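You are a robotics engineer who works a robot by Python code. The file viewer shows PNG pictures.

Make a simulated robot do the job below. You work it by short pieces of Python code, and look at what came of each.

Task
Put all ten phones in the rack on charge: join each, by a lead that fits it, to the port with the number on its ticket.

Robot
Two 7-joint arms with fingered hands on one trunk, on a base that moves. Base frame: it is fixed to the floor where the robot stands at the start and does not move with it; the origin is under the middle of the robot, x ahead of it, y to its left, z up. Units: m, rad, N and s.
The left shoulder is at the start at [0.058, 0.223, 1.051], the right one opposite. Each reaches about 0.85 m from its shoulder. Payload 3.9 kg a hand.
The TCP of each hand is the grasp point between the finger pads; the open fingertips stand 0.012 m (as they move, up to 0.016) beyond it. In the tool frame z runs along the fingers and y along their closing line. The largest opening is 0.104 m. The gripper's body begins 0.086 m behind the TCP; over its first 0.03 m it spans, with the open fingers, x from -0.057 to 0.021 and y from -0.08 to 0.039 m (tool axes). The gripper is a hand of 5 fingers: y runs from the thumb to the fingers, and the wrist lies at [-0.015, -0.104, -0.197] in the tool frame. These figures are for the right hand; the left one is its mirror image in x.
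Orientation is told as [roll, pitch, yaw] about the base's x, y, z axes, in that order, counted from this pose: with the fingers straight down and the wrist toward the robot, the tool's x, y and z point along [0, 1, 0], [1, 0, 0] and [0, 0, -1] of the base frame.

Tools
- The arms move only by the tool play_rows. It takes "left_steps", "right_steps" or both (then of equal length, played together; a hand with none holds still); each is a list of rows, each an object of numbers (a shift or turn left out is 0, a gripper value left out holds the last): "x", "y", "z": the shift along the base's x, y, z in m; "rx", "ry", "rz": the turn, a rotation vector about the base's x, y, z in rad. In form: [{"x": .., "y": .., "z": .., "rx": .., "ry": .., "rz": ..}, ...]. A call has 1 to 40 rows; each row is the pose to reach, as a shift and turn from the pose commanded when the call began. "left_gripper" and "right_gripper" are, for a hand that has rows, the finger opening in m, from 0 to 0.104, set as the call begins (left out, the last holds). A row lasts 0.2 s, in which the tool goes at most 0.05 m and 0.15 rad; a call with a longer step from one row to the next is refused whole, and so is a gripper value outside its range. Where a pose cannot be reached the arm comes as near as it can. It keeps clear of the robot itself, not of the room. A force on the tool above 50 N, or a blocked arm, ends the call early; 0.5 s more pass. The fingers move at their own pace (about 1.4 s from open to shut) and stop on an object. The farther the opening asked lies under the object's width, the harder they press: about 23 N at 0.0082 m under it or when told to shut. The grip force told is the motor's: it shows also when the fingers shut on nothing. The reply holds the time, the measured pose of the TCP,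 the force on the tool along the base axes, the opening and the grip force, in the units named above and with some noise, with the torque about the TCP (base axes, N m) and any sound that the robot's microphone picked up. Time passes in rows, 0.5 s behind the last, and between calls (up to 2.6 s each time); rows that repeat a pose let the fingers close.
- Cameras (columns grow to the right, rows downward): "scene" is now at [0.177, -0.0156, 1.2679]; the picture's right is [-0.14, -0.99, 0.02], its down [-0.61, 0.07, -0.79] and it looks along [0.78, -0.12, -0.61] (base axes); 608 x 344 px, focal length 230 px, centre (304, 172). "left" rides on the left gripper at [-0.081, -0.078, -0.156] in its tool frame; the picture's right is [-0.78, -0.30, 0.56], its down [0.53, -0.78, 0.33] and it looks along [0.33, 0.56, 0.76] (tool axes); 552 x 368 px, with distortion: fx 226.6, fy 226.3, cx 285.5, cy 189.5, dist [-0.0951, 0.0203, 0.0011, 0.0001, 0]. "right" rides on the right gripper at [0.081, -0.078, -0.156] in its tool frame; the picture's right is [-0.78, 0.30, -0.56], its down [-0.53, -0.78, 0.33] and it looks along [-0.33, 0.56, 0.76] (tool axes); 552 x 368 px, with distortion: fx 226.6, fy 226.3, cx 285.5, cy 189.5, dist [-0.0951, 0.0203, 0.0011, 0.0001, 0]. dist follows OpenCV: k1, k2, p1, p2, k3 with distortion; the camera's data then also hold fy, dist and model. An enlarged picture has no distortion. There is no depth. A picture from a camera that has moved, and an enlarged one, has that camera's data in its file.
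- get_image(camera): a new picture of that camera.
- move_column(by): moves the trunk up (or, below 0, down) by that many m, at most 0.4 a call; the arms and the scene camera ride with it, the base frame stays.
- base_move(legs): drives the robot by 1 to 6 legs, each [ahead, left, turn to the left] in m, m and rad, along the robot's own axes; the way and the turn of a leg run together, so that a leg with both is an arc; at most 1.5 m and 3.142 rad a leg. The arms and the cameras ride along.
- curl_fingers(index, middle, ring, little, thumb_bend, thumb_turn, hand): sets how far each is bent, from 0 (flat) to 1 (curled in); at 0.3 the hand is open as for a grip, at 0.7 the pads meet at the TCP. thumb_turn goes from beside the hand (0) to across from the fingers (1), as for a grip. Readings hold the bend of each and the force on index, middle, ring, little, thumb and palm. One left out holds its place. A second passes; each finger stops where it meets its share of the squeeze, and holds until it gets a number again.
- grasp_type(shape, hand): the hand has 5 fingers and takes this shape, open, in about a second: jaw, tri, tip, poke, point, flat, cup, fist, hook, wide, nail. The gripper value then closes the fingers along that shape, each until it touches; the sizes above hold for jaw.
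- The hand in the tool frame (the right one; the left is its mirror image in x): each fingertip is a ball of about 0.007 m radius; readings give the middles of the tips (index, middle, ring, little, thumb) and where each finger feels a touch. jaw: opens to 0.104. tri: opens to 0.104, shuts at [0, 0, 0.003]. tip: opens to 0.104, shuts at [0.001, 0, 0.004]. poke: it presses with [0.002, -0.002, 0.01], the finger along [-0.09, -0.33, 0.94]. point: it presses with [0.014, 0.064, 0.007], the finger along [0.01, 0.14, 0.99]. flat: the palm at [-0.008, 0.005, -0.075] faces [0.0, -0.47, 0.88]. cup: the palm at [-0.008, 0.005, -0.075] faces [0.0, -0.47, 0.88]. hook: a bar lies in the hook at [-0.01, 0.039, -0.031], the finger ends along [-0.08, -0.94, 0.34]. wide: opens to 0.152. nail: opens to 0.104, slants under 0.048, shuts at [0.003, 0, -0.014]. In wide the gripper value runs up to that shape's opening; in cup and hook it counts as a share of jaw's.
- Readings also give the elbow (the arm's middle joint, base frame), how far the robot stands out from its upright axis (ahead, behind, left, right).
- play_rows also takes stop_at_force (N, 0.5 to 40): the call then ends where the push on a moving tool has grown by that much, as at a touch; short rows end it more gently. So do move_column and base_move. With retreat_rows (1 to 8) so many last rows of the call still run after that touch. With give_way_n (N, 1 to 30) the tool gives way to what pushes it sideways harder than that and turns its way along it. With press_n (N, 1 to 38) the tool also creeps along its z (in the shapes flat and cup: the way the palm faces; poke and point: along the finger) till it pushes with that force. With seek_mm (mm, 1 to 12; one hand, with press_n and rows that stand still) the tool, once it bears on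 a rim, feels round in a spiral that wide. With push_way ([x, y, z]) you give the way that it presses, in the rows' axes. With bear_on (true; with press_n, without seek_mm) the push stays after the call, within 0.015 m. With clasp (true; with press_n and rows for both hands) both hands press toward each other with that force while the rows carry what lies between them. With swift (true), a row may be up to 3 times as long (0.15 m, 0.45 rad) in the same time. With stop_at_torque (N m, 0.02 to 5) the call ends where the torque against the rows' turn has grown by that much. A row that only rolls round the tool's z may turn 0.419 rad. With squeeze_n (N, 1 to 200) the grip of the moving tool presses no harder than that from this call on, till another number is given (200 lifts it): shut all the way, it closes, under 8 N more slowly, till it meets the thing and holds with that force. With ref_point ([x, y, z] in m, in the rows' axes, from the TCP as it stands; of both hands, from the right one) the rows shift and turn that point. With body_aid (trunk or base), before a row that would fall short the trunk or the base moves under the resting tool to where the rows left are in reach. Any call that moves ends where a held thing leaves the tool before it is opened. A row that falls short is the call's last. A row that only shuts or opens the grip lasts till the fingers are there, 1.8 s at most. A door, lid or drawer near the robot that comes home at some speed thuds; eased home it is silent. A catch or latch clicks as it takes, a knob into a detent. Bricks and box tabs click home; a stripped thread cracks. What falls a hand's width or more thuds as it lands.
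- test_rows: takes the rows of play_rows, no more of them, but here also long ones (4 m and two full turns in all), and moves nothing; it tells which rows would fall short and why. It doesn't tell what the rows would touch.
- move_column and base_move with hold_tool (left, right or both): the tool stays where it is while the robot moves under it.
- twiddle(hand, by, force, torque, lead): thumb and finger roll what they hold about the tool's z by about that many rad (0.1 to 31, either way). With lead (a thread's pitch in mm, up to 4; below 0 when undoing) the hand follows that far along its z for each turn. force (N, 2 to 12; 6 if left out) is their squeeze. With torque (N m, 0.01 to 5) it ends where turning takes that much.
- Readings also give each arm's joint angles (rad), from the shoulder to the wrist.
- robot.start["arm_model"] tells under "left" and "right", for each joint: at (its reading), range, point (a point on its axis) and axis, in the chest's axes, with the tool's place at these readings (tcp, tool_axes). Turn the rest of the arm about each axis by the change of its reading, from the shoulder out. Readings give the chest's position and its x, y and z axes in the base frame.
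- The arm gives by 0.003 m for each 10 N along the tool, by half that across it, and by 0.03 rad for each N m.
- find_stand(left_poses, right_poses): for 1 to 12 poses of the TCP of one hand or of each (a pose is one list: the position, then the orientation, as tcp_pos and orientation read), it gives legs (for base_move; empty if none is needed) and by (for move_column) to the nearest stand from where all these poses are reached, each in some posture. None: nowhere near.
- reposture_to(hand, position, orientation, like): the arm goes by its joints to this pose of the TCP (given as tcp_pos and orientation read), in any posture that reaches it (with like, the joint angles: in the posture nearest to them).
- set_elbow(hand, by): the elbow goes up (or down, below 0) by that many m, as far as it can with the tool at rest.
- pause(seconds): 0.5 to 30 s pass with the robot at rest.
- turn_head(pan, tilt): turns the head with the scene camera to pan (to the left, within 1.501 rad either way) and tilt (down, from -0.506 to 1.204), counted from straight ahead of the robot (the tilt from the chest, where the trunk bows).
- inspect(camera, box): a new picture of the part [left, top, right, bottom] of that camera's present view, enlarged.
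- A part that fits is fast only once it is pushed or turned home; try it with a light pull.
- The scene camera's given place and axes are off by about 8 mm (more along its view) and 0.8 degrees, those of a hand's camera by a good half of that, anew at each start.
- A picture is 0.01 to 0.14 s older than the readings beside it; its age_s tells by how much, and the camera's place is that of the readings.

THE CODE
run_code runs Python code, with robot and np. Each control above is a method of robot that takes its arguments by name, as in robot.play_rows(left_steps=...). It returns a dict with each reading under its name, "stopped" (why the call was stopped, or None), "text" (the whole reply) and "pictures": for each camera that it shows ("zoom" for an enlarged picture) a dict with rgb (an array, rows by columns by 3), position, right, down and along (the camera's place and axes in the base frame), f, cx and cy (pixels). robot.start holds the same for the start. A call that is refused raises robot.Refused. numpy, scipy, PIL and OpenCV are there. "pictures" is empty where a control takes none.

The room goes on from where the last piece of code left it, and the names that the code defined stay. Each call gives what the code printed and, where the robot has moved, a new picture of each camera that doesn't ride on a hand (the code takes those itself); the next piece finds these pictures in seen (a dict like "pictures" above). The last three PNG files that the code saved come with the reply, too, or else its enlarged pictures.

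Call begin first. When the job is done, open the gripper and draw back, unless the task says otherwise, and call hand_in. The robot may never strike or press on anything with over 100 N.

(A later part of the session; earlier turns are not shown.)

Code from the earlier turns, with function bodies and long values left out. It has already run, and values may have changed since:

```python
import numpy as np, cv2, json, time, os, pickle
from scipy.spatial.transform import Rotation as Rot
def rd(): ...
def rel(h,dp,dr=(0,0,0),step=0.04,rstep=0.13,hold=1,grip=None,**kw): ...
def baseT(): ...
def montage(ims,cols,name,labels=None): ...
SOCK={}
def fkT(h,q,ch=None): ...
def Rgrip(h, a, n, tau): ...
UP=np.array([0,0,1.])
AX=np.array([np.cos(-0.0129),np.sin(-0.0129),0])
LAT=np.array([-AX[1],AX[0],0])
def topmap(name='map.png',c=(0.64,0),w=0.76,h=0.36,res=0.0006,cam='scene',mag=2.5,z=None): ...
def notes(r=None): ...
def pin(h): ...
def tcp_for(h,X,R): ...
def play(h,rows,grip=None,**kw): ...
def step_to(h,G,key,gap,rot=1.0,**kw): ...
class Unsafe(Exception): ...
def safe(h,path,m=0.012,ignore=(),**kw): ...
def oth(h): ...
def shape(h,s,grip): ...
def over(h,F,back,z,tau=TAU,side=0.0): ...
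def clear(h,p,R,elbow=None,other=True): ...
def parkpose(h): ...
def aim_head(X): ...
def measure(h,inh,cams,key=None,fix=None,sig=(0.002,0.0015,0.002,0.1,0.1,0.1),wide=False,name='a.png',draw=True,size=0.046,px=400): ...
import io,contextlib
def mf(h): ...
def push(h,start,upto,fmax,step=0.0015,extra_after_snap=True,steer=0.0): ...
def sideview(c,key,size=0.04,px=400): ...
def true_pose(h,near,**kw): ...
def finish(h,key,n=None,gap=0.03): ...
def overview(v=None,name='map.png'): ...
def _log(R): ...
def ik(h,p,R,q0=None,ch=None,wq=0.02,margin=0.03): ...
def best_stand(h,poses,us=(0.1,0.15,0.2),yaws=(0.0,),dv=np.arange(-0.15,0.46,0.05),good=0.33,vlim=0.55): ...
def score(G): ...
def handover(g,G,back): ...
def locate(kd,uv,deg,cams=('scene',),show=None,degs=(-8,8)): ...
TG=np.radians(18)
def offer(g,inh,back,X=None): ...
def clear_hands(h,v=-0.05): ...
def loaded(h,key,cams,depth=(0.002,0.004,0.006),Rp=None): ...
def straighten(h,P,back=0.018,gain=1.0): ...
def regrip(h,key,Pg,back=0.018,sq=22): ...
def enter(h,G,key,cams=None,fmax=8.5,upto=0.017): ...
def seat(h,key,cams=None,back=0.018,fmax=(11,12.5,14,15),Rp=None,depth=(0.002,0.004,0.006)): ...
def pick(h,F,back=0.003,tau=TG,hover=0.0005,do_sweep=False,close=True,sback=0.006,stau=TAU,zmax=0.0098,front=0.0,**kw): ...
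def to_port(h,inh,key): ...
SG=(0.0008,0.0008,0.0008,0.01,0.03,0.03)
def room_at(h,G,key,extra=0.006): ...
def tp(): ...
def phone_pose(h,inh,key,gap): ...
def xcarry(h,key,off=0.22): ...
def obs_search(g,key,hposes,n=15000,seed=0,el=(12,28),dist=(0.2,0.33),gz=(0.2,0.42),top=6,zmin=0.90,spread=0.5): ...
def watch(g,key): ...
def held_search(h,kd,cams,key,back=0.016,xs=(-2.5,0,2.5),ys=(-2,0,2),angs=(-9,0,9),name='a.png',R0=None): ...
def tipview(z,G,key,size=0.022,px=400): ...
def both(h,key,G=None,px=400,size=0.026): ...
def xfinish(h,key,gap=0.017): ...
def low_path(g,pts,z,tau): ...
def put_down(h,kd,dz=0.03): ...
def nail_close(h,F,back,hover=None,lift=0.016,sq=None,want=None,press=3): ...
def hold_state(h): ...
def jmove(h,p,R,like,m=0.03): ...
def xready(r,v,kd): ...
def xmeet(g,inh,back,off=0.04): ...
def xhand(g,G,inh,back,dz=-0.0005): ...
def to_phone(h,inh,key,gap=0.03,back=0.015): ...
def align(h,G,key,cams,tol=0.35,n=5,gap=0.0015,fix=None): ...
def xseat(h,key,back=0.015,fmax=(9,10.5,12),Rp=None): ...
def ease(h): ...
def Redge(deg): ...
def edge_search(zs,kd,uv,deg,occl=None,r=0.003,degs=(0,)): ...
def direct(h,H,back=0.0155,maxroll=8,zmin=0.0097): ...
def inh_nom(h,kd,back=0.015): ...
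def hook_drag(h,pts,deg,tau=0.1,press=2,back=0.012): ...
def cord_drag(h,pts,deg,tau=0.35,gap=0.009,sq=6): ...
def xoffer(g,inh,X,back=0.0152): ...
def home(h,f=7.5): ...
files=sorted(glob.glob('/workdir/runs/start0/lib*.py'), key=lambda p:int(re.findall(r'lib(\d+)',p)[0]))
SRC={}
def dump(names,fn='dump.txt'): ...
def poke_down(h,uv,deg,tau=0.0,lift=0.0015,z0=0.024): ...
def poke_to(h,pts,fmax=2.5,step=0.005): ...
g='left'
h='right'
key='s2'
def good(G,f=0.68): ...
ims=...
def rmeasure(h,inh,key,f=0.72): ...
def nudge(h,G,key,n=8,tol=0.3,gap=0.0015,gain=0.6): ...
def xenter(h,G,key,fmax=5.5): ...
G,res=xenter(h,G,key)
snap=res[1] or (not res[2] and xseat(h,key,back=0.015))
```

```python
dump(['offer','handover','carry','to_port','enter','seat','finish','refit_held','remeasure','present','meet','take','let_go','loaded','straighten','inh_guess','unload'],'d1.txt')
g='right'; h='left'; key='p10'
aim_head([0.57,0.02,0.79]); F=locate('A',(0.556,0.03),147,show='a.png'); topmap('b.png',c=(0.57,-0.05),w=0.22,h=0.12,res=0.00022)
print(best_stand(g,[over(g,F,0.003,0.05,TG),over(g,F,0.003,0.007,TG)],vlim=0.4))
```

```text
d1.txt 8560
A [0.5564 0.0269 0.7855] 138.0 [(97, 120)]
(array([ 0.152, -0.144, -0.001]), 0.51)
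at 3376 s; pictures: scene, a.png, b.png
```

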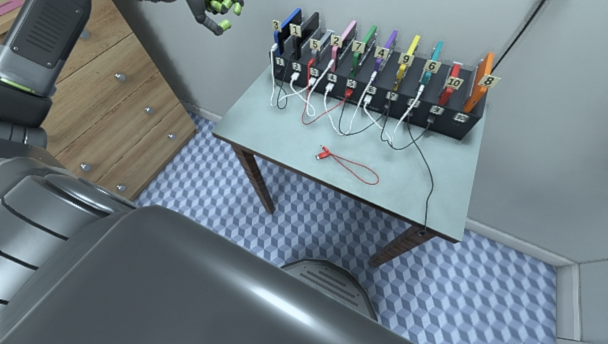

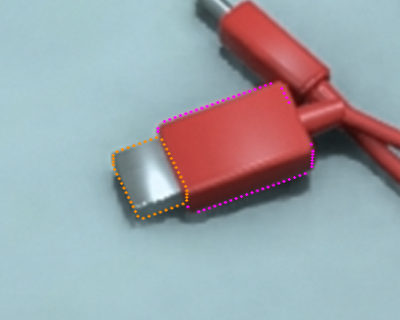

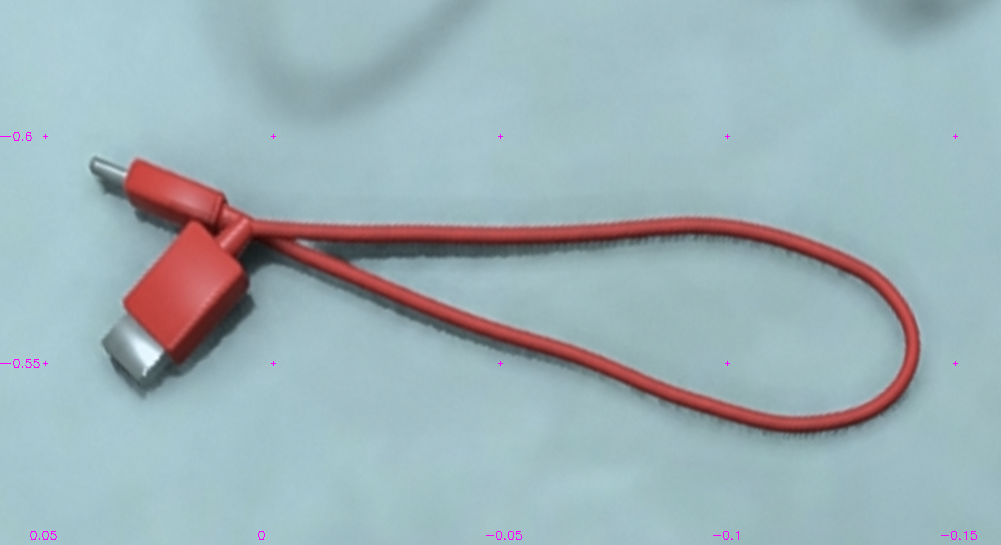

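View /workdir/runs/start0/d1.txt

```text
     1	# lib42.py
     2	def offer(g,inh,back,X=None):
     3	    X=[0.625,baseT()[1],0.935] if X is None else X; present(g,inh,X); meet(g,inh,back); return measure2(g,inh,pitches=(-10,0,10),depths=(-3,-1,1,3))
     4	# lib38.py
     5	def handover(g,G,back):
     6	    r=oth(g); inh=take(g,G,back); t=np.array(rd()[r+'_fingertips']); c=rd().get(r+'_touch')
     7	    if c is None or c[0] is None or c[4] is None or min(rd()[r+'_finger forces'][0],rd()[r+'_finger forces'][4])<2: raise Unsafe('receiver has no hold')
     8	    off=[np.array(c[i])-t[i] for i in(0,4)]
     9	    if max(np.hypot(o[0],o[2]) for o in off)>0.0028: raise Unsafe('receiver on an edge')
    10	    let_go(g,G); p,R=parkpose(g); safe(g,[(p+[0,sg(g)*0.12,0.02],R)],m=0.005,hold=0); return upframe(inh)
    11	# lib54.py
    12	def carry(h,vport,off=0.29,u=0.15,R=None):
    13	    b=baseT(); vt=float(np.clip(vport-sg(h)*off,-0.53,0.53)); db=vt-b[1]; dh=vport-poseT(h)[0][1]; ride=np.sign(db)*min(abs(db),abs(dh)) if db*dh>0 else 0.0
    14	    if (db-ride)*sg(h)>0.03:   # the hand would end up across the body: move it out first
    15	        p,R0_=poseT(h); safe(h,[(p+[0,dh-ride,0],R0_)],step=0.02)
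    16	    if abs(ride)>0.03: drive(u,b[1]+ride)
    17	    while abs(baseT()[1]-vt)>0.03:
    18	        if R is not None: half_up(h,R)
    19	        d=vt-baseT()[1]; drive(u,vt if abs(d)<0.13 else baseT()[1]+np.sign(d)*0.09,hold=h)
    20	        if notes(): break
    21	# lib54.py
    22	def to_port(h,inh,key):
    23	    p,R=standoff(h,inh,key,0.035); carry(h,SOCK[key][1],R=R); print(rd()[h+'_joint angles']); safe(h,[(p+[-0.02,0,0.05],R),(p,R)],step=0.02,rstep=0.1,hold=2,m=0.004)
    24	    observe(oth(h),SOCK[key][1],lat=0.33); return measure(h,inh,[h,oth(h)],key,wide=True,name='a.png')
    25	# lib47.py
    26	def enter(h,G,key,cams=None,fmax=8.5,upto=0.017):
    27	    if score(G)<0.45*sum(n for i,n in G['inl']): raise Unsafe('poor fit')
    28	    G=align(h,G,key,cams or [h,oth(h)]); ims=G['ims']; e,w=G['err']
    29	    if max(abs(e[1]),abs(e[2]))>0.7: montage(ims,3,'a.png'); raise Unsafe('not aligned')
    30	    step_to(h,G,key,0.0005,rot=0.0,hold=1); res=push(h,-0.0005,upto,fmax)
    31	    montage(ims+[sideview(oth(h),key)],3,'a.png'); return G,res
    32	# lib47.py
    33	def seat(h,key,cams=None,back=0.018,fmax=(11,12.5,14,15),Rp=None,depth=(0.002,0.004,0.006)):
    34	    ims=[]; snap=False
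    35	    for fm in fmax:
    36	        P=loaded(h,key,cams or [h,oth(h)],depth=depth,Rp=Rp); e,w=P['err']; ims+=P['ims']
    37	        if e[0]<1.2: print('not entered'); break
    38	        if max(abs(w[1]),abs(w[2]))>2.0: straighten(h,P,back,1.2)
    39	        if 'snap' in notes(): snap=True; break
    40	        tot,snap,st=push(h,0,0.004,fm,step=0.001)
    41	        if snap or st: break
    42	    montage(ims[-5:]+[sideview(oth(h),key)],3,'b.png'); return snap
    43	# lib27.py
    44	def finish(h,key,n=None,gap=0.03):
    45	    n=UP if n is None else n
    46	    r=rel(h,AX*0.001,hold=3); f0=-mf(h)@AX; rel(h,-AX*max(0,f0-3)*0.00065,step=0.002,hold=3)
    47	    for i in range(9):
    48	        if mf(h)@AX>1.6: break
    49	        rel(h,-AX*0.0008,hold=3)
    50	    print('pushed',round(f0,1),'pull',mf(h).round(1),notes()); rel(h,AX*0.0008,hold=1); play(h,[{}]*4,grip=gap); TAKEN.add(key)
    51	    rel(h,-AX*0.015+n*0.04,step=0.012)
    52	# lib57.py
    53	def refit_held(h,G,key,dr=(0,0,0),do=(0,0,0),name=None):
    54	    R1=rv(np.radians(dr))@G['R']; H=fit_plug(G['zs'],G['kd'],G['o']+np.array(do),R1,sig=(0.002,0.0015,0.002,0.04,0.1,0.08),ranges=(0.0009,0.0006,0.0005),occl=finger_occl(h)); p,R=G['hand']
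    55	    H['inh']=dict(o=(H['o']-p)@R,R=R.T@H['R'],kd=G['kd']); H['zs']=G['zs']; H['hand']=(p,R); print('refit',H['inl'],round(H['st']),'pinch in plug',((p+R@pin(h)-H['o'])@H['R']*1000).round(1)); H['err']=errs(H,key)
    56	    H['ims']=[overlay(z,H,0.046,px=400) for z in H['zs']]
    57	    if name: montage(H['ims'],len(H['zs']),name)
    58	    return H
    59	# lib56.py
    60	def remeasure(h,inh,cams,key,pitches=(-18,-9,0,9),depths=(-2,0,2),rolls=(-10,0,10),back=0.018,name='a.png'):
    61	    G=measure(h,inh,cams,key,name=None); p,R=G['hand']; o=p+R@inh['o']; Rp=R@inh['R']; c=o-Rp[:,0]*back; st=[]
    62	    for a in pitches:
    63	        for d in depths:
    64	            for r in rolls: R1=Rp@rv([0,np.radians(a),0])@rv([np.radians(r),0,0]); st.append((c+R1[:,0]*back+Rp[:,2]*d*0.001,R1))
    65	    H=search_fit(G['zs'],inh['kd'],st,finger_occl(h),keep=5); H['inh']=dict(o=(H['o']-p)@R,R=R.T@H['R'],kd=inh['kd']); H['zs']=G['zs']; H['hand']=(p,R)
    66	    print('search',H['inl'],'pinch in plug',((p+R@pin(h)-H['o'])@H['R']*1000).round(1)); H['err']=errs(H,key); H['ims']=[overlay(z,H,0.046,px=400) for z in H['zs']]
    67	    if name: montage(H['ims'],len(H['zs']),name)
    68	    return H
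    69	# lib30.py
    70	def present(g,inh,X,eps=EPS,via=None):
    71	    a=hframe(eps); n=np.array([0,sg(g),0.]); Rp=np.array([a,np.cross(n,a),n]).T; Rh=Rp@inh['R'].T; p=np.array(X)-Rh@inh['o']
    72	    p0,R0_=poseT(g); up=p0+UP*0.05; up[0]=min(up[0],0.69); path=[(up,R0_)] if p0[2]<0.87 else []
    73	    y=R0_[:,1]*sg(g); d=(np.degrees(np.arctan2(y[1],y[0]))-90+180)%360-180
    74	    if p0[2]<0.95 and abs(y[2])<0.5 and (abs(d)>100): path.append(((up+p)/2+UP*0.02,Rgrip(g,dirv(-sg(g)*85),UP,0.1)))
    75	    safe(g,path+(via or [])+[(p,Rh)],step=0.025,rstep=0.11,hold=2,m=0.004); DR[g]=None
    76	    if rd()[g+'_finger forces'][0]<2: raise Unsafe('lost the plug')
    77	# lib30.py
    78	def meet(g,inh,back):
    79	    r=oth(g); P=plug_now(g,inh); shape(r,'tip',DIM[inh['kd']][1]+0.014); p,R=recv_pose(r,P['o'],P['R'],back,0.045)
    80	    safe(r,[(p+[-0.01,sg(r)*0.06,0],R)],hold=0) if np.linalg.norm(poseT(r)[0]-p)>0.08 else None
    81	    safe(r,[(p,R)],ignore=('other',),hold=2); aim_head(P['o'])
    82	# lib43.py
    83	def take(g,G,back):
    84	    r=oth(g); p,R=recv_pose(r,G['o'],G['R'],back,0.018); dr_goto(r,p,R,step=0.012,hold=1)
    85	    p,R=recv_pose(r,G['o'],G['R'],back,0.0); p0,R0_,_=DR[r]; d=p-p0; rel(r,d*0.6,step=0.004,hold=1); left=d*0.4; short=np.zeros(3)
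    86	    for k in range(4):
    87	        rel(r,left/4,step=0.004,hold=2); f=mf(r)
    88	        if np.linalg.norm(f)>3: short=left*(3-k)/4+left/4*0.5; rel(r,-left/8,hold=1); print('touch between the hands',f.round(1),'short by',np.linalg.norm(short).round(4)); break
    89	    p=p-short; print('in place',mf(r).round(1),rd()[g+'_finger forces'][0::4],rd().get(r+'_touch'),notes())
    90	    inh=dict(o=(G['o']-p)@R,R=R.T@G['R'],kd=G['kd'])
    91	    if np.linalg.norm(short)>0.003: raise Unsafe('hands meet too early')
    92	    play(r,[{}]*7,grip=0.0,squeeze_n=5); t=np.array(rd()[r+'_fingertips']); c=rd().get(r+'_touch')
    93	    print('receiver closed',rd()[r+'_finger_gap'],rd()[r+'_finger forces'][0::4],mf(r).round(1),'contact-centre',[None if c is None or c[i] is None else ((np.array(c[i])-t[i])*1000).round(1).tolist() for i in(0,4)])
    94	    return inh
    95	# lib31.py
    96	def let_go(g,G,sq=(12,20)):
    97	    r=oth(g); play(r,[{}]*3,squeeze_n=8); play(g,[{}]*4,grip=DIM[G['kd']][1]+0.012,squeeze_n=5); rel(g,G['R'][:,2]*0.012+G['R'][:,0]*0.008,step=0.006,hold=0); rel(g,G['R'][:,2]*0.07,step=0.025,hold=0)
    98	    for s in sq: play(r,[{}]*4,squeeze_n=s)
    99	    t=np.array(rd()[r+'_fingertips']); c=rd().get(r+'_touch')
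   100	    print('held',rd()[r+'_finger_gap'],rd()[r+'_finger forces'],'contact-centre',[None if c is None or c[i] is None else ((np.array(c[i])-t[i])*1000).round(1).tolist() for i in(0,4)],notes())
   101	    if rd()[r+'_finger forces'][0]<3: raise Unsafe('lost the plug')
   102	# lib45.py
   103	def loaded(h,key,cams,depth=(0.002,0.004,0.006),Rp=None):
   104	    zs=[]
   105	    for c in cams:
   106	        full=view(c); zs.append(apply_fix(zoom_at(c,full,SOCK[key]-AX*0.012,6),fix_cam(c,full,SOCK[key],skip=(key,),n=4)))
   107	    kd=kind(key); Rs=Rsock(key,np.array([AX,LAT,UP]).T if Rp is None else Rp); L=DIM[kd][4]; occl=finger_occl(h); res=[]
   108	    for d in depth:
   109	        for w in([0,0,0],[0,0.11,0],[0,-0.11,0],[0,0,0.11],[0,0,-0.11],[0,.1,.1],[0,-.1,.1],[0,.1,-.1],[0,-.1,-.1]):
   110	            R=rv(w)@Rs; res.append(fit_plug(zs,kd,SOCK[key]-R[:,0]*(L-d),R,sig=(0.002,0.0007,0.0007,0.05,0.06,0.06),ranges=(0.0014,0.0008),occl=occl))
   111	    res.sort(key=lambda G:-G['st']); G=res[0]; G=fit_plug(zs,kd,G['o'],G['R'],sig=(0.002,0.0007,0.0007,0.05,0.06,0.06),ranges=(0.0008,0.0005),occl=occl)
   112	    G['err']=errs(G,key); print('  fit',G['inl']); G['ims']=[overlay(z,G,0.05,px=400) for z in zs]; return G
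   113	# lib45.py
   114	def straighten(h,P,back=0.018,gain=1.0):
   115	    e,w=P['err']; arm=back+DIM[P['kd']][4]-e[0]/1000; d=(LAT*np.sin(np.radians(w[2]))-UP*np.sin(np.radians(w[1])))*arm*gain
   116	    rel(h,d,step=0.0007,hold=3); print('straighten by',(d*1000).round(1),mf(h).round(1),notes())
   117	# lib53.py
   118	def inh_guess(h,F,back):
   119	    p0,R0h=hand_pose(h); a=dirv(F['deg']); c=p0+R0h@pin(h); o=c+a*back; o[2]=c[2]-(DIM[F['kd']][2]/2+0.003)
   120	    return dict(o=(o-p0)@R0h,R=R0h.T@Rflat(F['deg']),kd=F['kd'])
   121	# lib27.py
   122	def unload(h):
   123	    for i in range(4):
   124	        f=mf(h)
   125	        if np.linalg.norm(f)<1.2: break
   126	        rel(h,np.clip(f,-6,6)*0.00045,step=0.002,hold=3)
   127	    print('unloaded',mf(h).round(1))
```

```python
F,inh=pick(g,F,back=0.0035)
```

```text
refit 134.7 [(60, 73)] moved [-1.5  0.8 -0.2] 
line up [-0.3  1.4  0. ] [(68, 102)] 136.2
nails down, tips z 8.0 8.1 [None, None, None, None, [-0.0022, -0.0205, -0.0061]]
closed 0.0114 [3.7, 4.3] [[2.5, 7.2, -12.2], [3.2, -9.1, -13.9]] [-0.1  0.1  1.2]
lifted 16 0.0101 [7.4, 7.4] [[2.0, 6.0, -10.9], [2.4, -8.2, -12.1]] [[2.9, 12.4, -13.4], [2.7, -15.7, -15.6]]
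at 3396 s; pictures: scene, p.png
```

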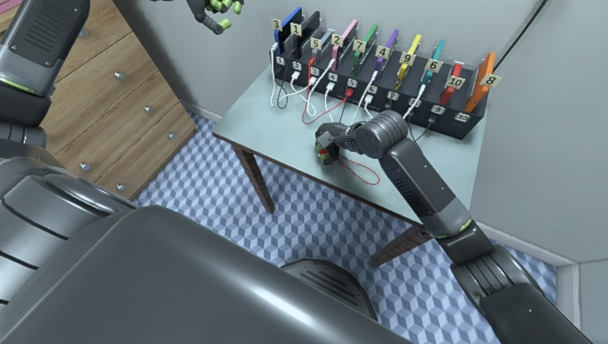

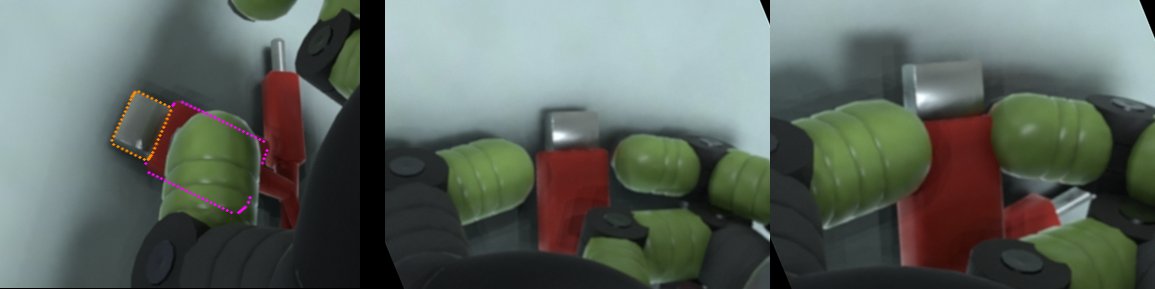

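```python
G=offer(g,inh,0.019,X=[0.625,baseT()[1],0.935]); hold_state(g)
```

```text
fix right [ 0.4 -0.1 -0.3  0.8  0.4 -1.4] n 5 worst 0.05
  fix left [ 0.   0.7 -1.3 -0.   0.8 -0.2] n 5 worst 0.05
plug shift [0.5 1.  2.7] [-0.1  5.6  1.3] [(50, 74), (59, 67), (73, 73)] giver pinch [-4.4 -0.9  3.9]
right gap 0.0111 [7.9, 7.9] [[2.6, 6.7, -11.7], [3.1, -8.6, -13.4]] [[3.8, 12.1, -14.7], [2.7, -15.7, -15.6]]
at 3413 s; pictures: scene, a.png
```

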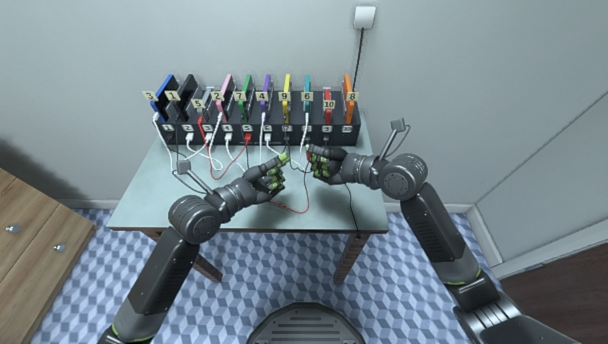

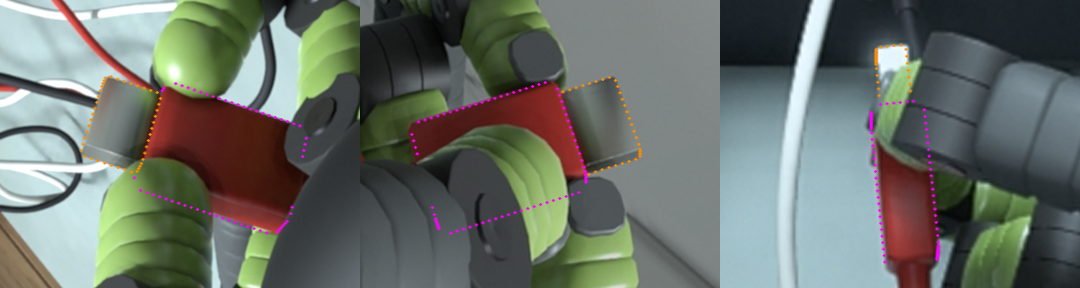

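```python
inh=handover(g,G,0.019); topmap('b.png',c=(0.62,-0.08),w=0.5,h=0.28,res=0.0005)
```

```text
in place [-1.   2.4 -0.1] [14.8, 14.3] [[-0.001, 0.0233, 0.0113], None, None, None, [-0.0027, -0.0265, 0.0119]] 
receiver closed 0.0114 [3.6, 3.3] [-0.9  0.7 -0.2] contact-centre [[-0.6, -4.7, 0.4], [0.7, 4.7, -0.2]]
held 0.0098 [8.7, 0.0, 0.1, 0.1, 8.6, 0.0] contact-centre [[0.1, -4.1, 0.4], [0.9, 4.9, -0.6]]
at 3434 s; pictures: scene, b.png
```

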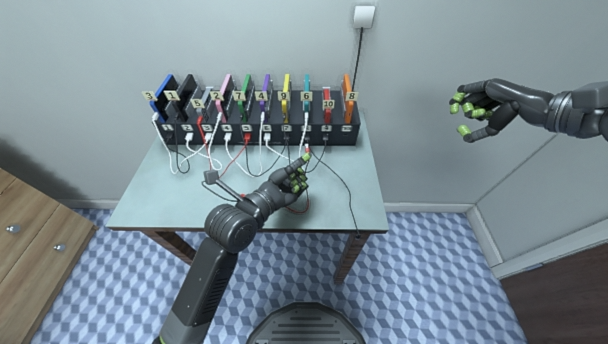

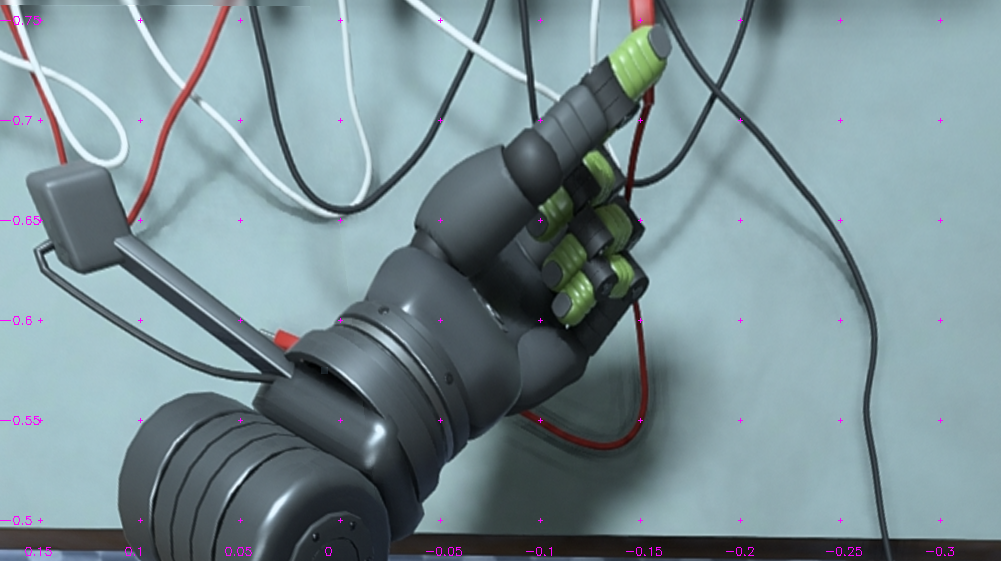

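```python
play(h,[{}]*4,grip=0.0,squeeze_n=18); hold_state(h)
p,R=parkpose(g); safe(g,[(p+[0,0,0.04],R)],hold=0)
G=to_port(h,inh,key); hold_state(h); print(mf(h).round(1))
```

```text
left gap 0.0098 [7.8, 7.8] [[-1.0, 5.2, 3.5], [0.6, -10.2, 2.6]] [[-1.4, 10.8, 4.3], [-0.7, -15.8, 3.4]]
base [ 0.1462 -0.2669  0.0035] 
half up 0.2 [0.12, 0.03, -0.463, 2.267, 0.072, -1.222, 2.506]
base [ 0.1507 -0.3525 -0.0065] 
base [ 0.1523 -0.4464  0.0055] 
half up 0.1 [0.047, 0.476, -0.031, 2.367, 0.602, -1.239, 2.417]
base [ 0.1485 -0.5286  0.0045] 
[-0.066, 0.63, 0.225, 2.267, 0.906, -1.136, 2.258]
  fix left [ 0.9 -0.2  0.   0.7  0.  -1.1] n 5 worst 0.07
  fix right [-0.5  0.3 -0.4 -0.2 -0.5  0.2] n 2 worst 0.07
plug shift [ 0.6 -1.4 -1.4] [-1.9  1.1 -1.3] [(77, 91), (85, 87)] pinch in plug [-19.6   0.9   1. ]
  tip-socket mm (in,left,up) [-34.8   -2.78  -2.72] rot deg (roll,pitch,yaw) [-1.8  1.2 -1.3]
left gap 0.0085 [9.1, 9.0] [[-1.0, 6.5, 4.2], [-1.1, -9.8, 3.5]] [[-1.3, 10.0, 4.3], [0.4, -15.1, 2.5]]
[0.1 0.1 0. ]
at 3460 s; pictures: scene, a.png
```

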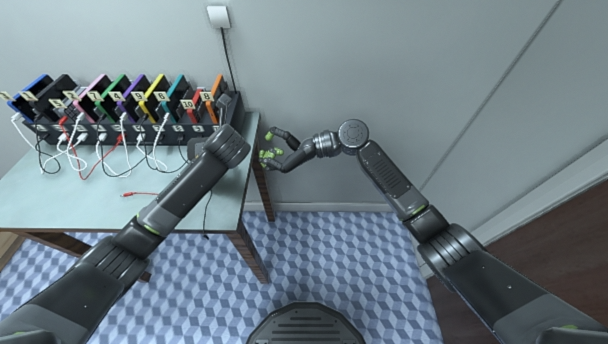

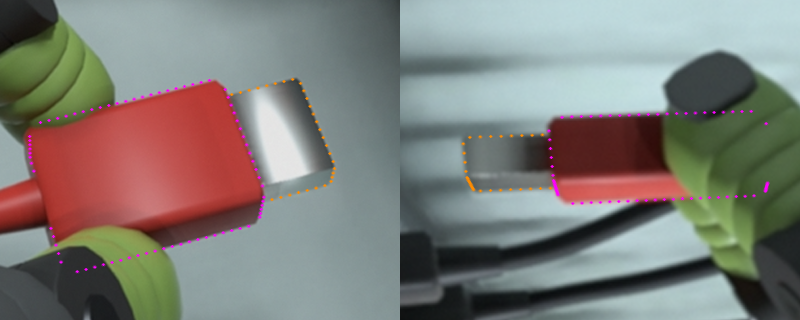

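```python
d=room_at(h,G,key)
if min([v[0] for k,v in d.items() if k!='rack']+[1])<0.003: raise Unsafe('no room')
step_to(h,G,key,0.012,rot=1.0); G=measure(h,G['inh'],[h,g],key,sig=SG,name=None)
G,res=enter(h,G,key,fmax=6.5,upto=0.01); hold_state(h)
```

```text
seated room {'rack': (0.005, 0), 'phones': (0.022, 5), 'p9': (0.025, 5), 'other': (0.026, 12)} q [ 0.79  0.36 -0.73  1.52 -0.21 -1.77  2.24] 0.0
  fix left [-1.5 -1.3  0.3  0.1  0.6 -0.1] n 5 worst 0.07
  fix right [-0.5  0.4 -0.4 -0.2 -0.5  0.2] n 2 worst 0.07
plug shift [0.3 0.5 1. ] [-0.2 -0.3  2.8] [(77, 97), (70, 80)] pinch in plug [-19.9   1.4   0.1]
  tip-socket mm (in,left,up) [-11.91   0.19   1.06] rot deg (roll,pitch,yaw) [-0.5 -0.5  2.7]
  align [-2.51 -0.12 -0.8 ] [ 0.5  0.5 -2. ] [(71, 93), (83, 84)]
  align [-1.84 -1.33 -0.35] [ 0.6  0.4 -2.1] [(83, 89), (76, 82)]
  align [-0.9  -0.03 -0.29] [ 0.7  0.4 -2.1] [(83, 97), (80, 84)]
push  1.0:[-0.5, 0.3, 0.0]  2.5:[-2.7, 0.7, 0.3]  4.0:[-4.2, 1.5, 0.6]  5.5:[-6.2, 2.3, -0.0]  7.0:[-6.4, 1.3, -0.1]  8.5:[-9.1, 0.9, 0.2]
left gap 0.0067 [18.3, 18.4] [[-0.9, 7.2, 4.7], [-0.1, -8.6, 3.2]] [[-0.8, 10.8, 5.4], [-0.3, -15.0, 2.2]]
at 3471 s; pictures: scene, a.png
```

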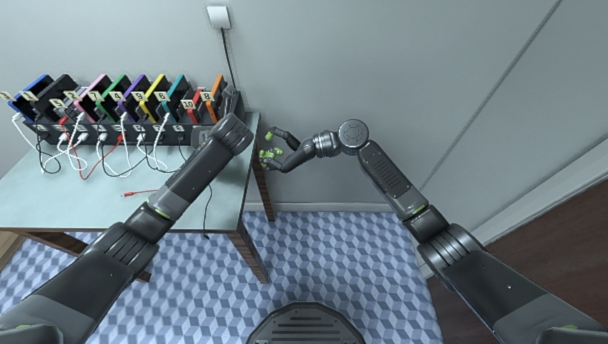

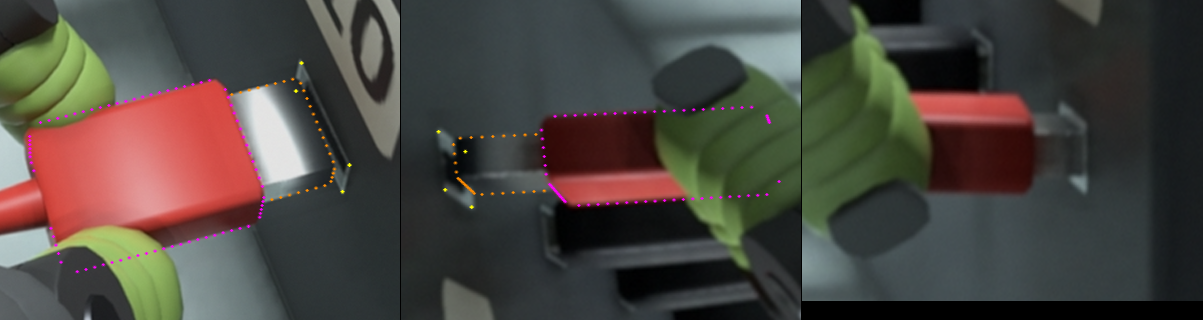

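```python
snap=seat(h,key,back=0.0195); print(snap); hold_state(h)
```

```text
fix left [ 0.8 -0.3  0.7  0.4  0.1  0. ] n 4 worst 0.03
  fix right [ 0.7 -0.1 -0.1 -0.1 -0.  -0.2] n 1 worst 0.0
   FEW LANDMARKS   fix right [ 0.7 -0.1 -0.1 -0.1 -0.  -0.2] [('l10', 0.94, 0.0)] 

  tip-socket mm (in,left,up) [ 4.32 -0.29  0.05] rot deg (roll,pitch,yaw) [-0.8  2.2 -5. ]
  fit [(58, 61), (55, 55)]
straighten by [-0.  -2.5 -1.1] [-8.7  1.5  0.4] 
push  1.0:[-9.8, 1.7, 0.1]  2.0:[-11.6, 1.8, 0.2]
  fix left [-0.7 -0.3 -0.8 -0.1  0.1 -0.7] n 4 worst 0.03
  fix right [ 0.7 -0.2 -0.2 -0.1 -0.  -0.3] n 1 worst 0.0
   FEW LANDMARKS   fix right [ 0.7 -0.2 -0.2 -0.1 -0.  -0.3] [('l10', 0.93, 0.0)] 

  tip-socket mm (in,left,up) [ 4.93 -0.01 -0.12] rot deg (roll,pitch,yaw) [-2.3  0.  -0.1]
  fit [(55, 62), (48, 48)]
push  1.0:[-11.9, 2.0, 0.6]  2.0:[-12.4, 1.8, 0.2]  3.0:[-9.9, 2.2, 0.4] heard: snap
True
left gap 0.007 [19.7, 18.1] [[-1.8, 6.8, 5.1], [0.8, -9.3, 2.6]] [[-0.6, 9.4, 5.1], [-0.4, -14.0, 2.4]]
at 3478 s; pictures: scene, b.png
```

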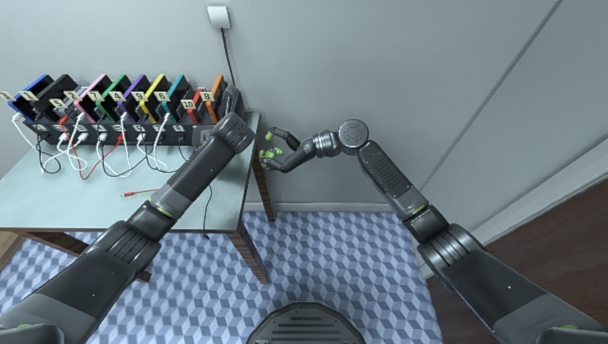

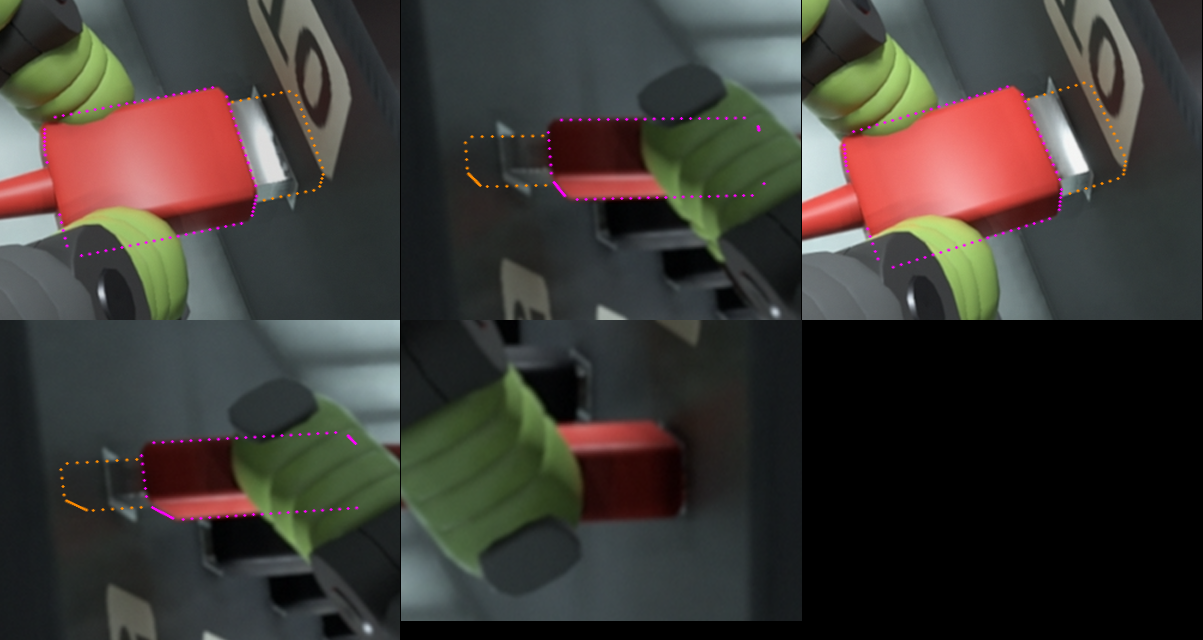

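```python
finish(h,key,gap=0.021)
ims=[sideview(g,k,size=0.035,px=500) for k in('p10','p9','p8')]+[sideview(h,k,size=0.035,px=500) for k in('p10','p9','p8')]; montage(ims,3,'a.png')
```

```text
pushed 11.0 pull [1.9 2.3 0.1]
at 3487 s; pictures: scene, a.png
```

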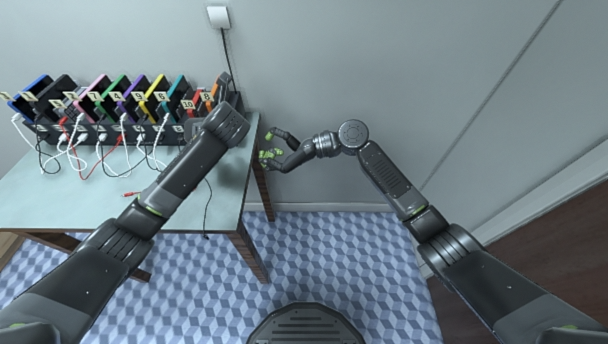

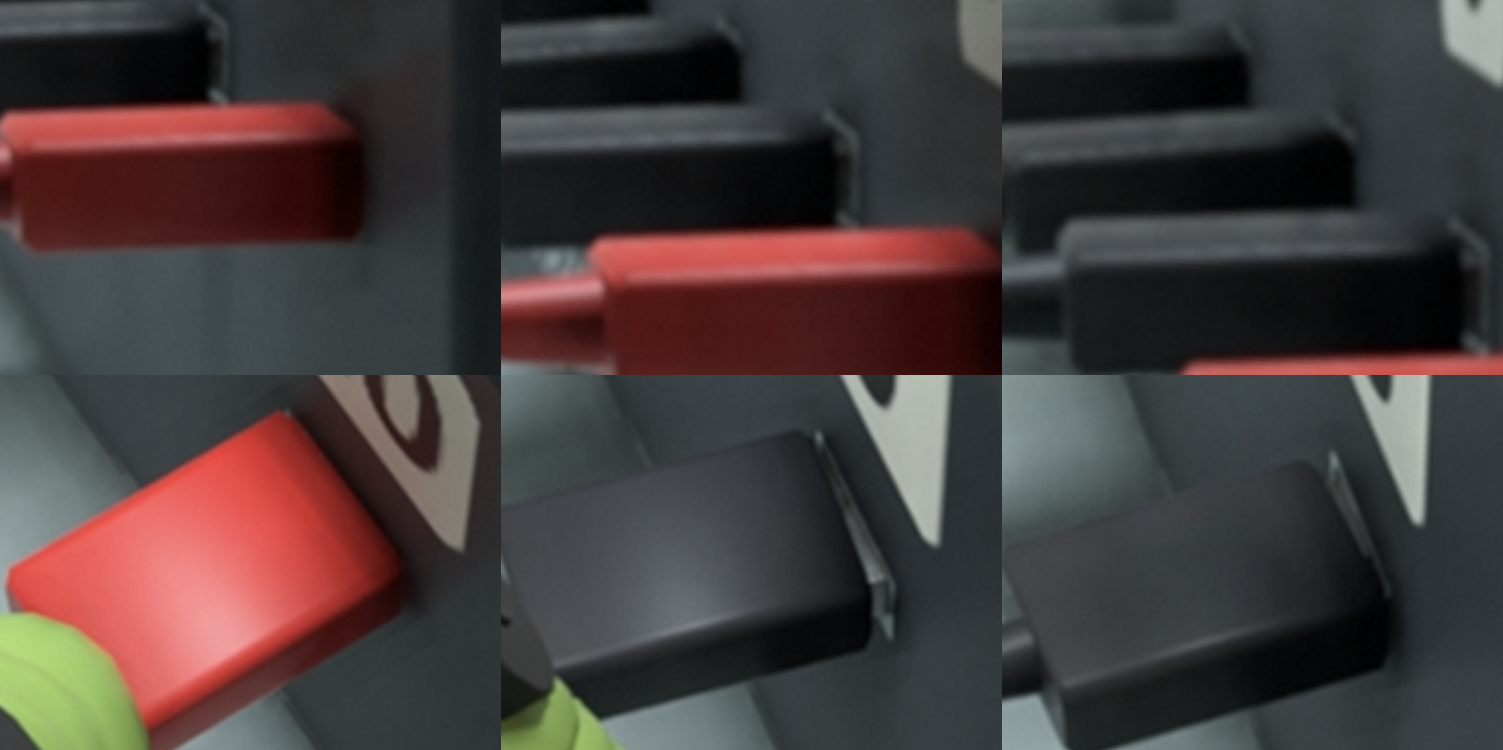

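```python
ims=[]
for k in('p10','p9','p8'):
    P=loaded(h,k,[h,g],depth=(0.007,0.009)); ims+=P['ims']
montage(ims,2,'a.png')
for k in('p9','p8'):
    for hh in('left',):
        for tau in(30,38,46):
            R=Rgrip(hh,AX,UP,np.radians(tau)); p=tcp_for(hh,SOCK[k]-AX*0.016,R); q,e1,e2=ik(hh,p,R,wq=0.01,margin=0.0)
            print(k,hh,tau,{a:(round(v[0],3),v[1]) for a,v in clear(hh,p,R,fkT(hh,q)[2][3]).items() if v[0]<0.02},round(e1,4))
print(SRC['_clear'][1] if '_clear' in SRC else [ (f, ) for f in files if 'TAKEN' in open(f).read()])
```

```text
fix left [-0.3 -0.8  1.8  0.4  0.3 -1.1] n 4 worst 0.06
  fix right [ 1.2 -0.3 -0.8 -0.3  0.  -0.4] n 1 worst 0.0
   FEW LANDMARKS   fix right [ 1.2 -0.3 -0.8 -0.3  0.  -0.4] [('l10', 0.91, 0.0)] 

  tip-socket mm (in,left,up) [ 8.94 -0.04  0.22] rot deg (roll,pitch,yaw) [-1.9 -0.3  0.7]
  fit [(51, 54), (78, 82)]
  fix left [-0.4 -0.9  1.8  0.7  0.2 -1.3] n 4 worst 0.05
  fix right [ 1.2 -0.3 -0.8 -0.3  0.  -0.4] n 1 worst 0.0
   FEW LANDMARKS   fix right [ 1.2 -0.3 -0.8 -0.3  0.  -0.4] [('l10', 0.91, 0.0)] 

  tip-socket mm (in,left,up) [ 7.86 -0.47  0.72] rot deg (roll,pitch,yaw) [-3.6 -1.2 -4. ]
  fit [(56, 66), (52, 77)]
  fix left [-0.4 -1.   1.8  1.2 -0.1 -1.5] n 4 worst 0.07
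  fix right [ 1.2 -0.3 -0.8 -0.3  0.  -0.4] n 1 worst 0.0
   FEW LANDMARKS   fix right [ 1.2 -0.3 -0.8 -0.3  0.  -0.4] [('l10', 0.91, 0.0)] 

  tip-socket mm (in,left,up) [ 8.35  1.5  -0.5 ] rot deg (roll,pitch,yaw) [ 3.7 -0.6  6.3]
  fit [(45, 69), (67, 74)]
p9 left 30 {'rack': (0.008, 1), 'phones': (0.018, 2), 's8': (0.018, 6), 'p10': (0.009, 2), 'p9': (-0.001, 0)} 0.0
p9 left 38 {'rack': (0.008, 0), 'p10': (0.007, 2), 'p9': (-0.001, 0)} 0.0
p9 left 46 {'rack': (0.008, 1), 'p10': (0.006, 2), 'p9': (-0.001, 0)} 0.0
p8 left 30 {'rack': (0.008, 1), 'phones': (0.018, 2), 's8': (0.016, 4), 'p9': (0.009, 2), 'p8': (-0.001, 0), 's7': (0.018, 6)} 0.0
p8 left 38 {'rack': (0.008, 0), 'p9': (0.007, 2), 'p8': (-0.001, 0)} 0.0
p8 left 46 {'rack': (0.008, 1), 'p9': (0.006, 2), 'p8': (-0.001, 0)} 0.0
[('/workdir/runs/start0/lib17.py',), ('/workdir/runs/start0/lib19.py',), ('/workdir/runs/start0/lib27.py',), ('/workdir/runs/start0/lib75.py',)]
at 3487 s; pictures: a.png
```

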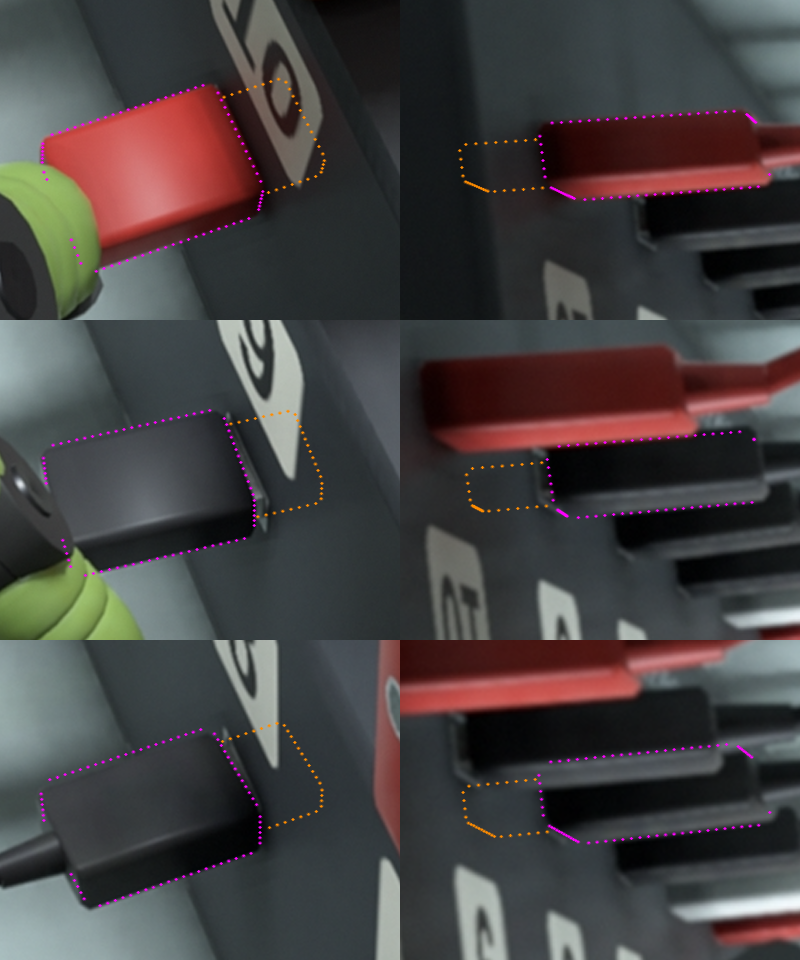

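```python
def look_port(h,key,tau=38):
    R=Rgrip(h,AX,UP,np.radians(tau)); X=SOCK[key]-AX*0.036+UP*0.028
    shape(h,'tip',0.026); safe(h,[(tcp_for(h,X,R),R)],m=0.003,hold=3,step=0.015); print(mf(h).round(1),notes())
    P=loaded(h,key,[h,oth(h)],depth=(0.007,0.009)); true_pose(h,SOCK[key],skip=(key,)); montage(P['ims'],2,'a.png'); return P
P=look_port(h,'p9')
```

```text
[0.4 0.1 0.2] 
  fix left [ 0.2 -0.8 -0.9  1.5  0.5 -0.8] n 4 worst 0.07
  fix right [ 1.3 -0.3 -0.9 -0.3  0.  -0.4] n 1 worst 0.0
   FEW LANDMARKS   fix right [ 1.3 -0.3 -0.9 -0.3  0.  -0.4] [('l10', 0.9, 0.0)] 

  tip-socket mm (in,left,up) [ 7.95 -0.34  1.05] rot deg (roll,pitch,yaw) [-3.  -2.2 -3.5]
  fit [(56, 67), (50, 72)]
  fix left [ 0.2 -0.8 -0.9  1.7  0.5 -0.8] n 5 worst 0.07
at 3490 s; pictures: scene, a.png
```

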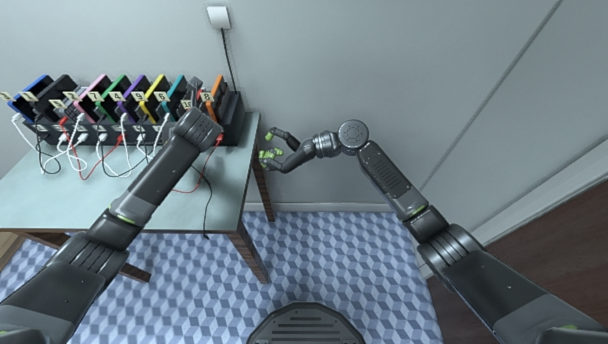

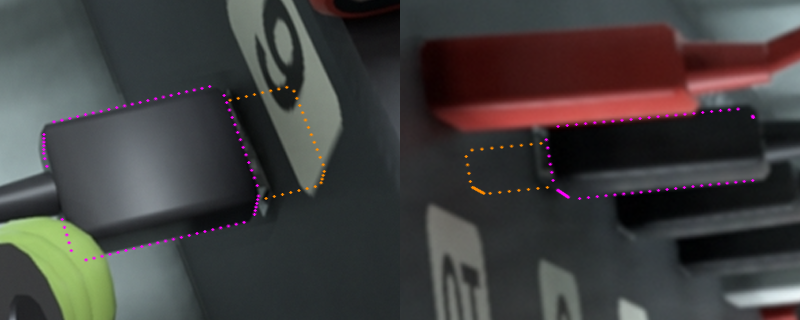

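```python
regrip(h,'p9',P,back=0.017,sq=18); hold_state(h)
res=push(h,0,0.010,11,step=0.001); P2=loaded(h,'p9',[h,g],depth=(0.007,0.009)); montage(P2['ims']+[sideview(g,'p9',size=0.035)],3,'a.png'); hold_state(h)
```

```text
regrip 0.0113 [17.2, 16.8] [ 0.1 -0.   0.1]
 straightened by [-0.  -1.2 -0. ] [-0.2  1.1  0.4]
left gap 0.0114 [18.1, 17.0] [[-2.7, 7.5, 3.8], [-0.7, -8.5, 2.9]] [[-2.8, 12.5, 4.2], [-1.6, -12.3, 2.6]]
push  1.0:[-4.0, 1.0, -0.0]  2.0:[-5.2, 0.6, -0.0]  3.0:[-6.9, 1.0, 0.2]  4.0:[-8.6, 0.7, -0.3]  5.0:[-9.4, 0.1, 0.1]  6.0:[-11.9, 0.2, 0.1]
  fix left [-0.   0.3  1.   1.2  0.7 -2.2] n 4 worst 0.07
  fix right [-0.  -0.1 -0.6 -0.2  0.   0. ] n 1 worst 0.0
   FEW LANDMARKS   fix right [-0.  -0.1 -0.6 -0.2  0.   0. ] [('l10', 0.96, 0.0)] 

  tip-socket mm (in,left,up) [8.57 0.   0.11] rot deg (roll,pitch,yaw) [-3.   0.8 -2.4]
  fit [(35, 50), (32, 33)]
left gap 0.0114 [17.7, 18.8] [[-0.7, 8.0, 4.2], [-1.1, -8.8, 2.6]] [[-2.8, 12.5, 4.2], [-0.7, -12.2, 3.4]]
at 3504 s; pictures: scene, a.png
```

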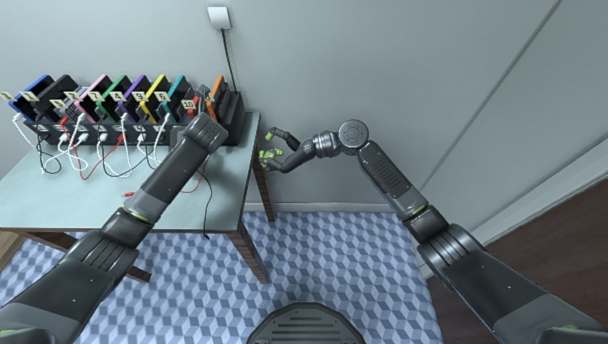

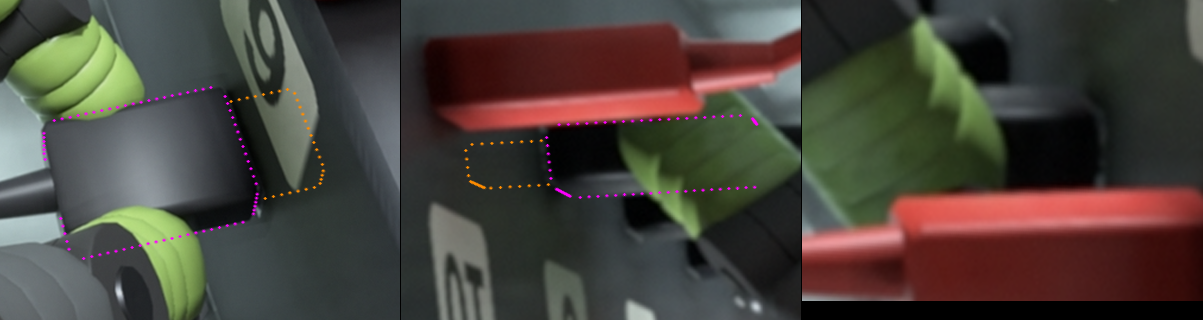

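```python
straighten(h,P2,0.017,1.0)
def let_off(h,gap=0.022,keep=2.0):
    for i in range(5):
        f=mf(h); a=-f@AX; lat=f-AX*(f@AX)
        if a<keep+1 and np.linalg.norm(lat)<0.9: break
        rel(h,-AX*max(0,a-keep)*0.00045+np.clip(lat,-3,3)*0.0005,step=0.002,hold=3)
    print('let off at',mf(h).round(1)); play(h,[{}]*5,grip=gap); rel(h,-AX*0.018+UP*0.03,step=0.012,hold=2); print(mf(h).round(1),notes())
let_off(h)
P=loaded(h,'p9',[h,g],depth=(0.007,0.009)); ims=P['ims']+[sideview(g,'p9',size=0.035)]
P=look_port(h,'p8'); montage(ims+P['ims']+[sideview(g,'p8',size=0.035)],3,'a.png')
```

```text
straighten by [-0.  -0.7 -0.2] [-12.9  -0.4  -0.2] 
let off at [-2.1 -0.4  0.2]
[-0.1  0.1  0.4] 
  fix left [ 0.6 -1.2  1.1  0.4  0.5 -1.8] n 4 worst 0.06
  fix right [ 0.7 -0.2 -0.8 -0.3  0.  -0.2] n 1 worst 0.0
   FEW LANDMARKS   fix right [ 0.7 -0.2 -0.8 -0.3  0.  -0.2] [('l10', 0.94, 0.0)] 

  tip-socket mm (in,left,up) [8.73 0.25 0.22] rot deg (roll,pitch,yaw) [-3.   0.9  0.5]
  fit [(34, 50), (61, 67)]
[ 0.  -0.6 -0.1] 
  fix left [-0.1  0.1  0.2  0.   0.3  0.2] n 4 worst 0.03
  fix right [ 0.7 -0.2 -0.8 -0.3  0.  -0.2] n 1 worst 0.0
   FEW LANDMARKS   fix right [ 0.7 -0.2 -0.8 -0.3  0.  -0.2] [('l10', 0.93, 0.0)] 

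  tip-socket mm (in,left,up) [ 7.69  0.74 -0.38] rot deg (roll,pitch,yaw) [-0.8  0.3  6.4]
  fit [(60, 69), (68, 80)]
  fix left [-0.1 -0.1  0.2  0.6  0.4  0.2] n 5 worst 0.06
at 3513 s; pictures: scene, a.png
```

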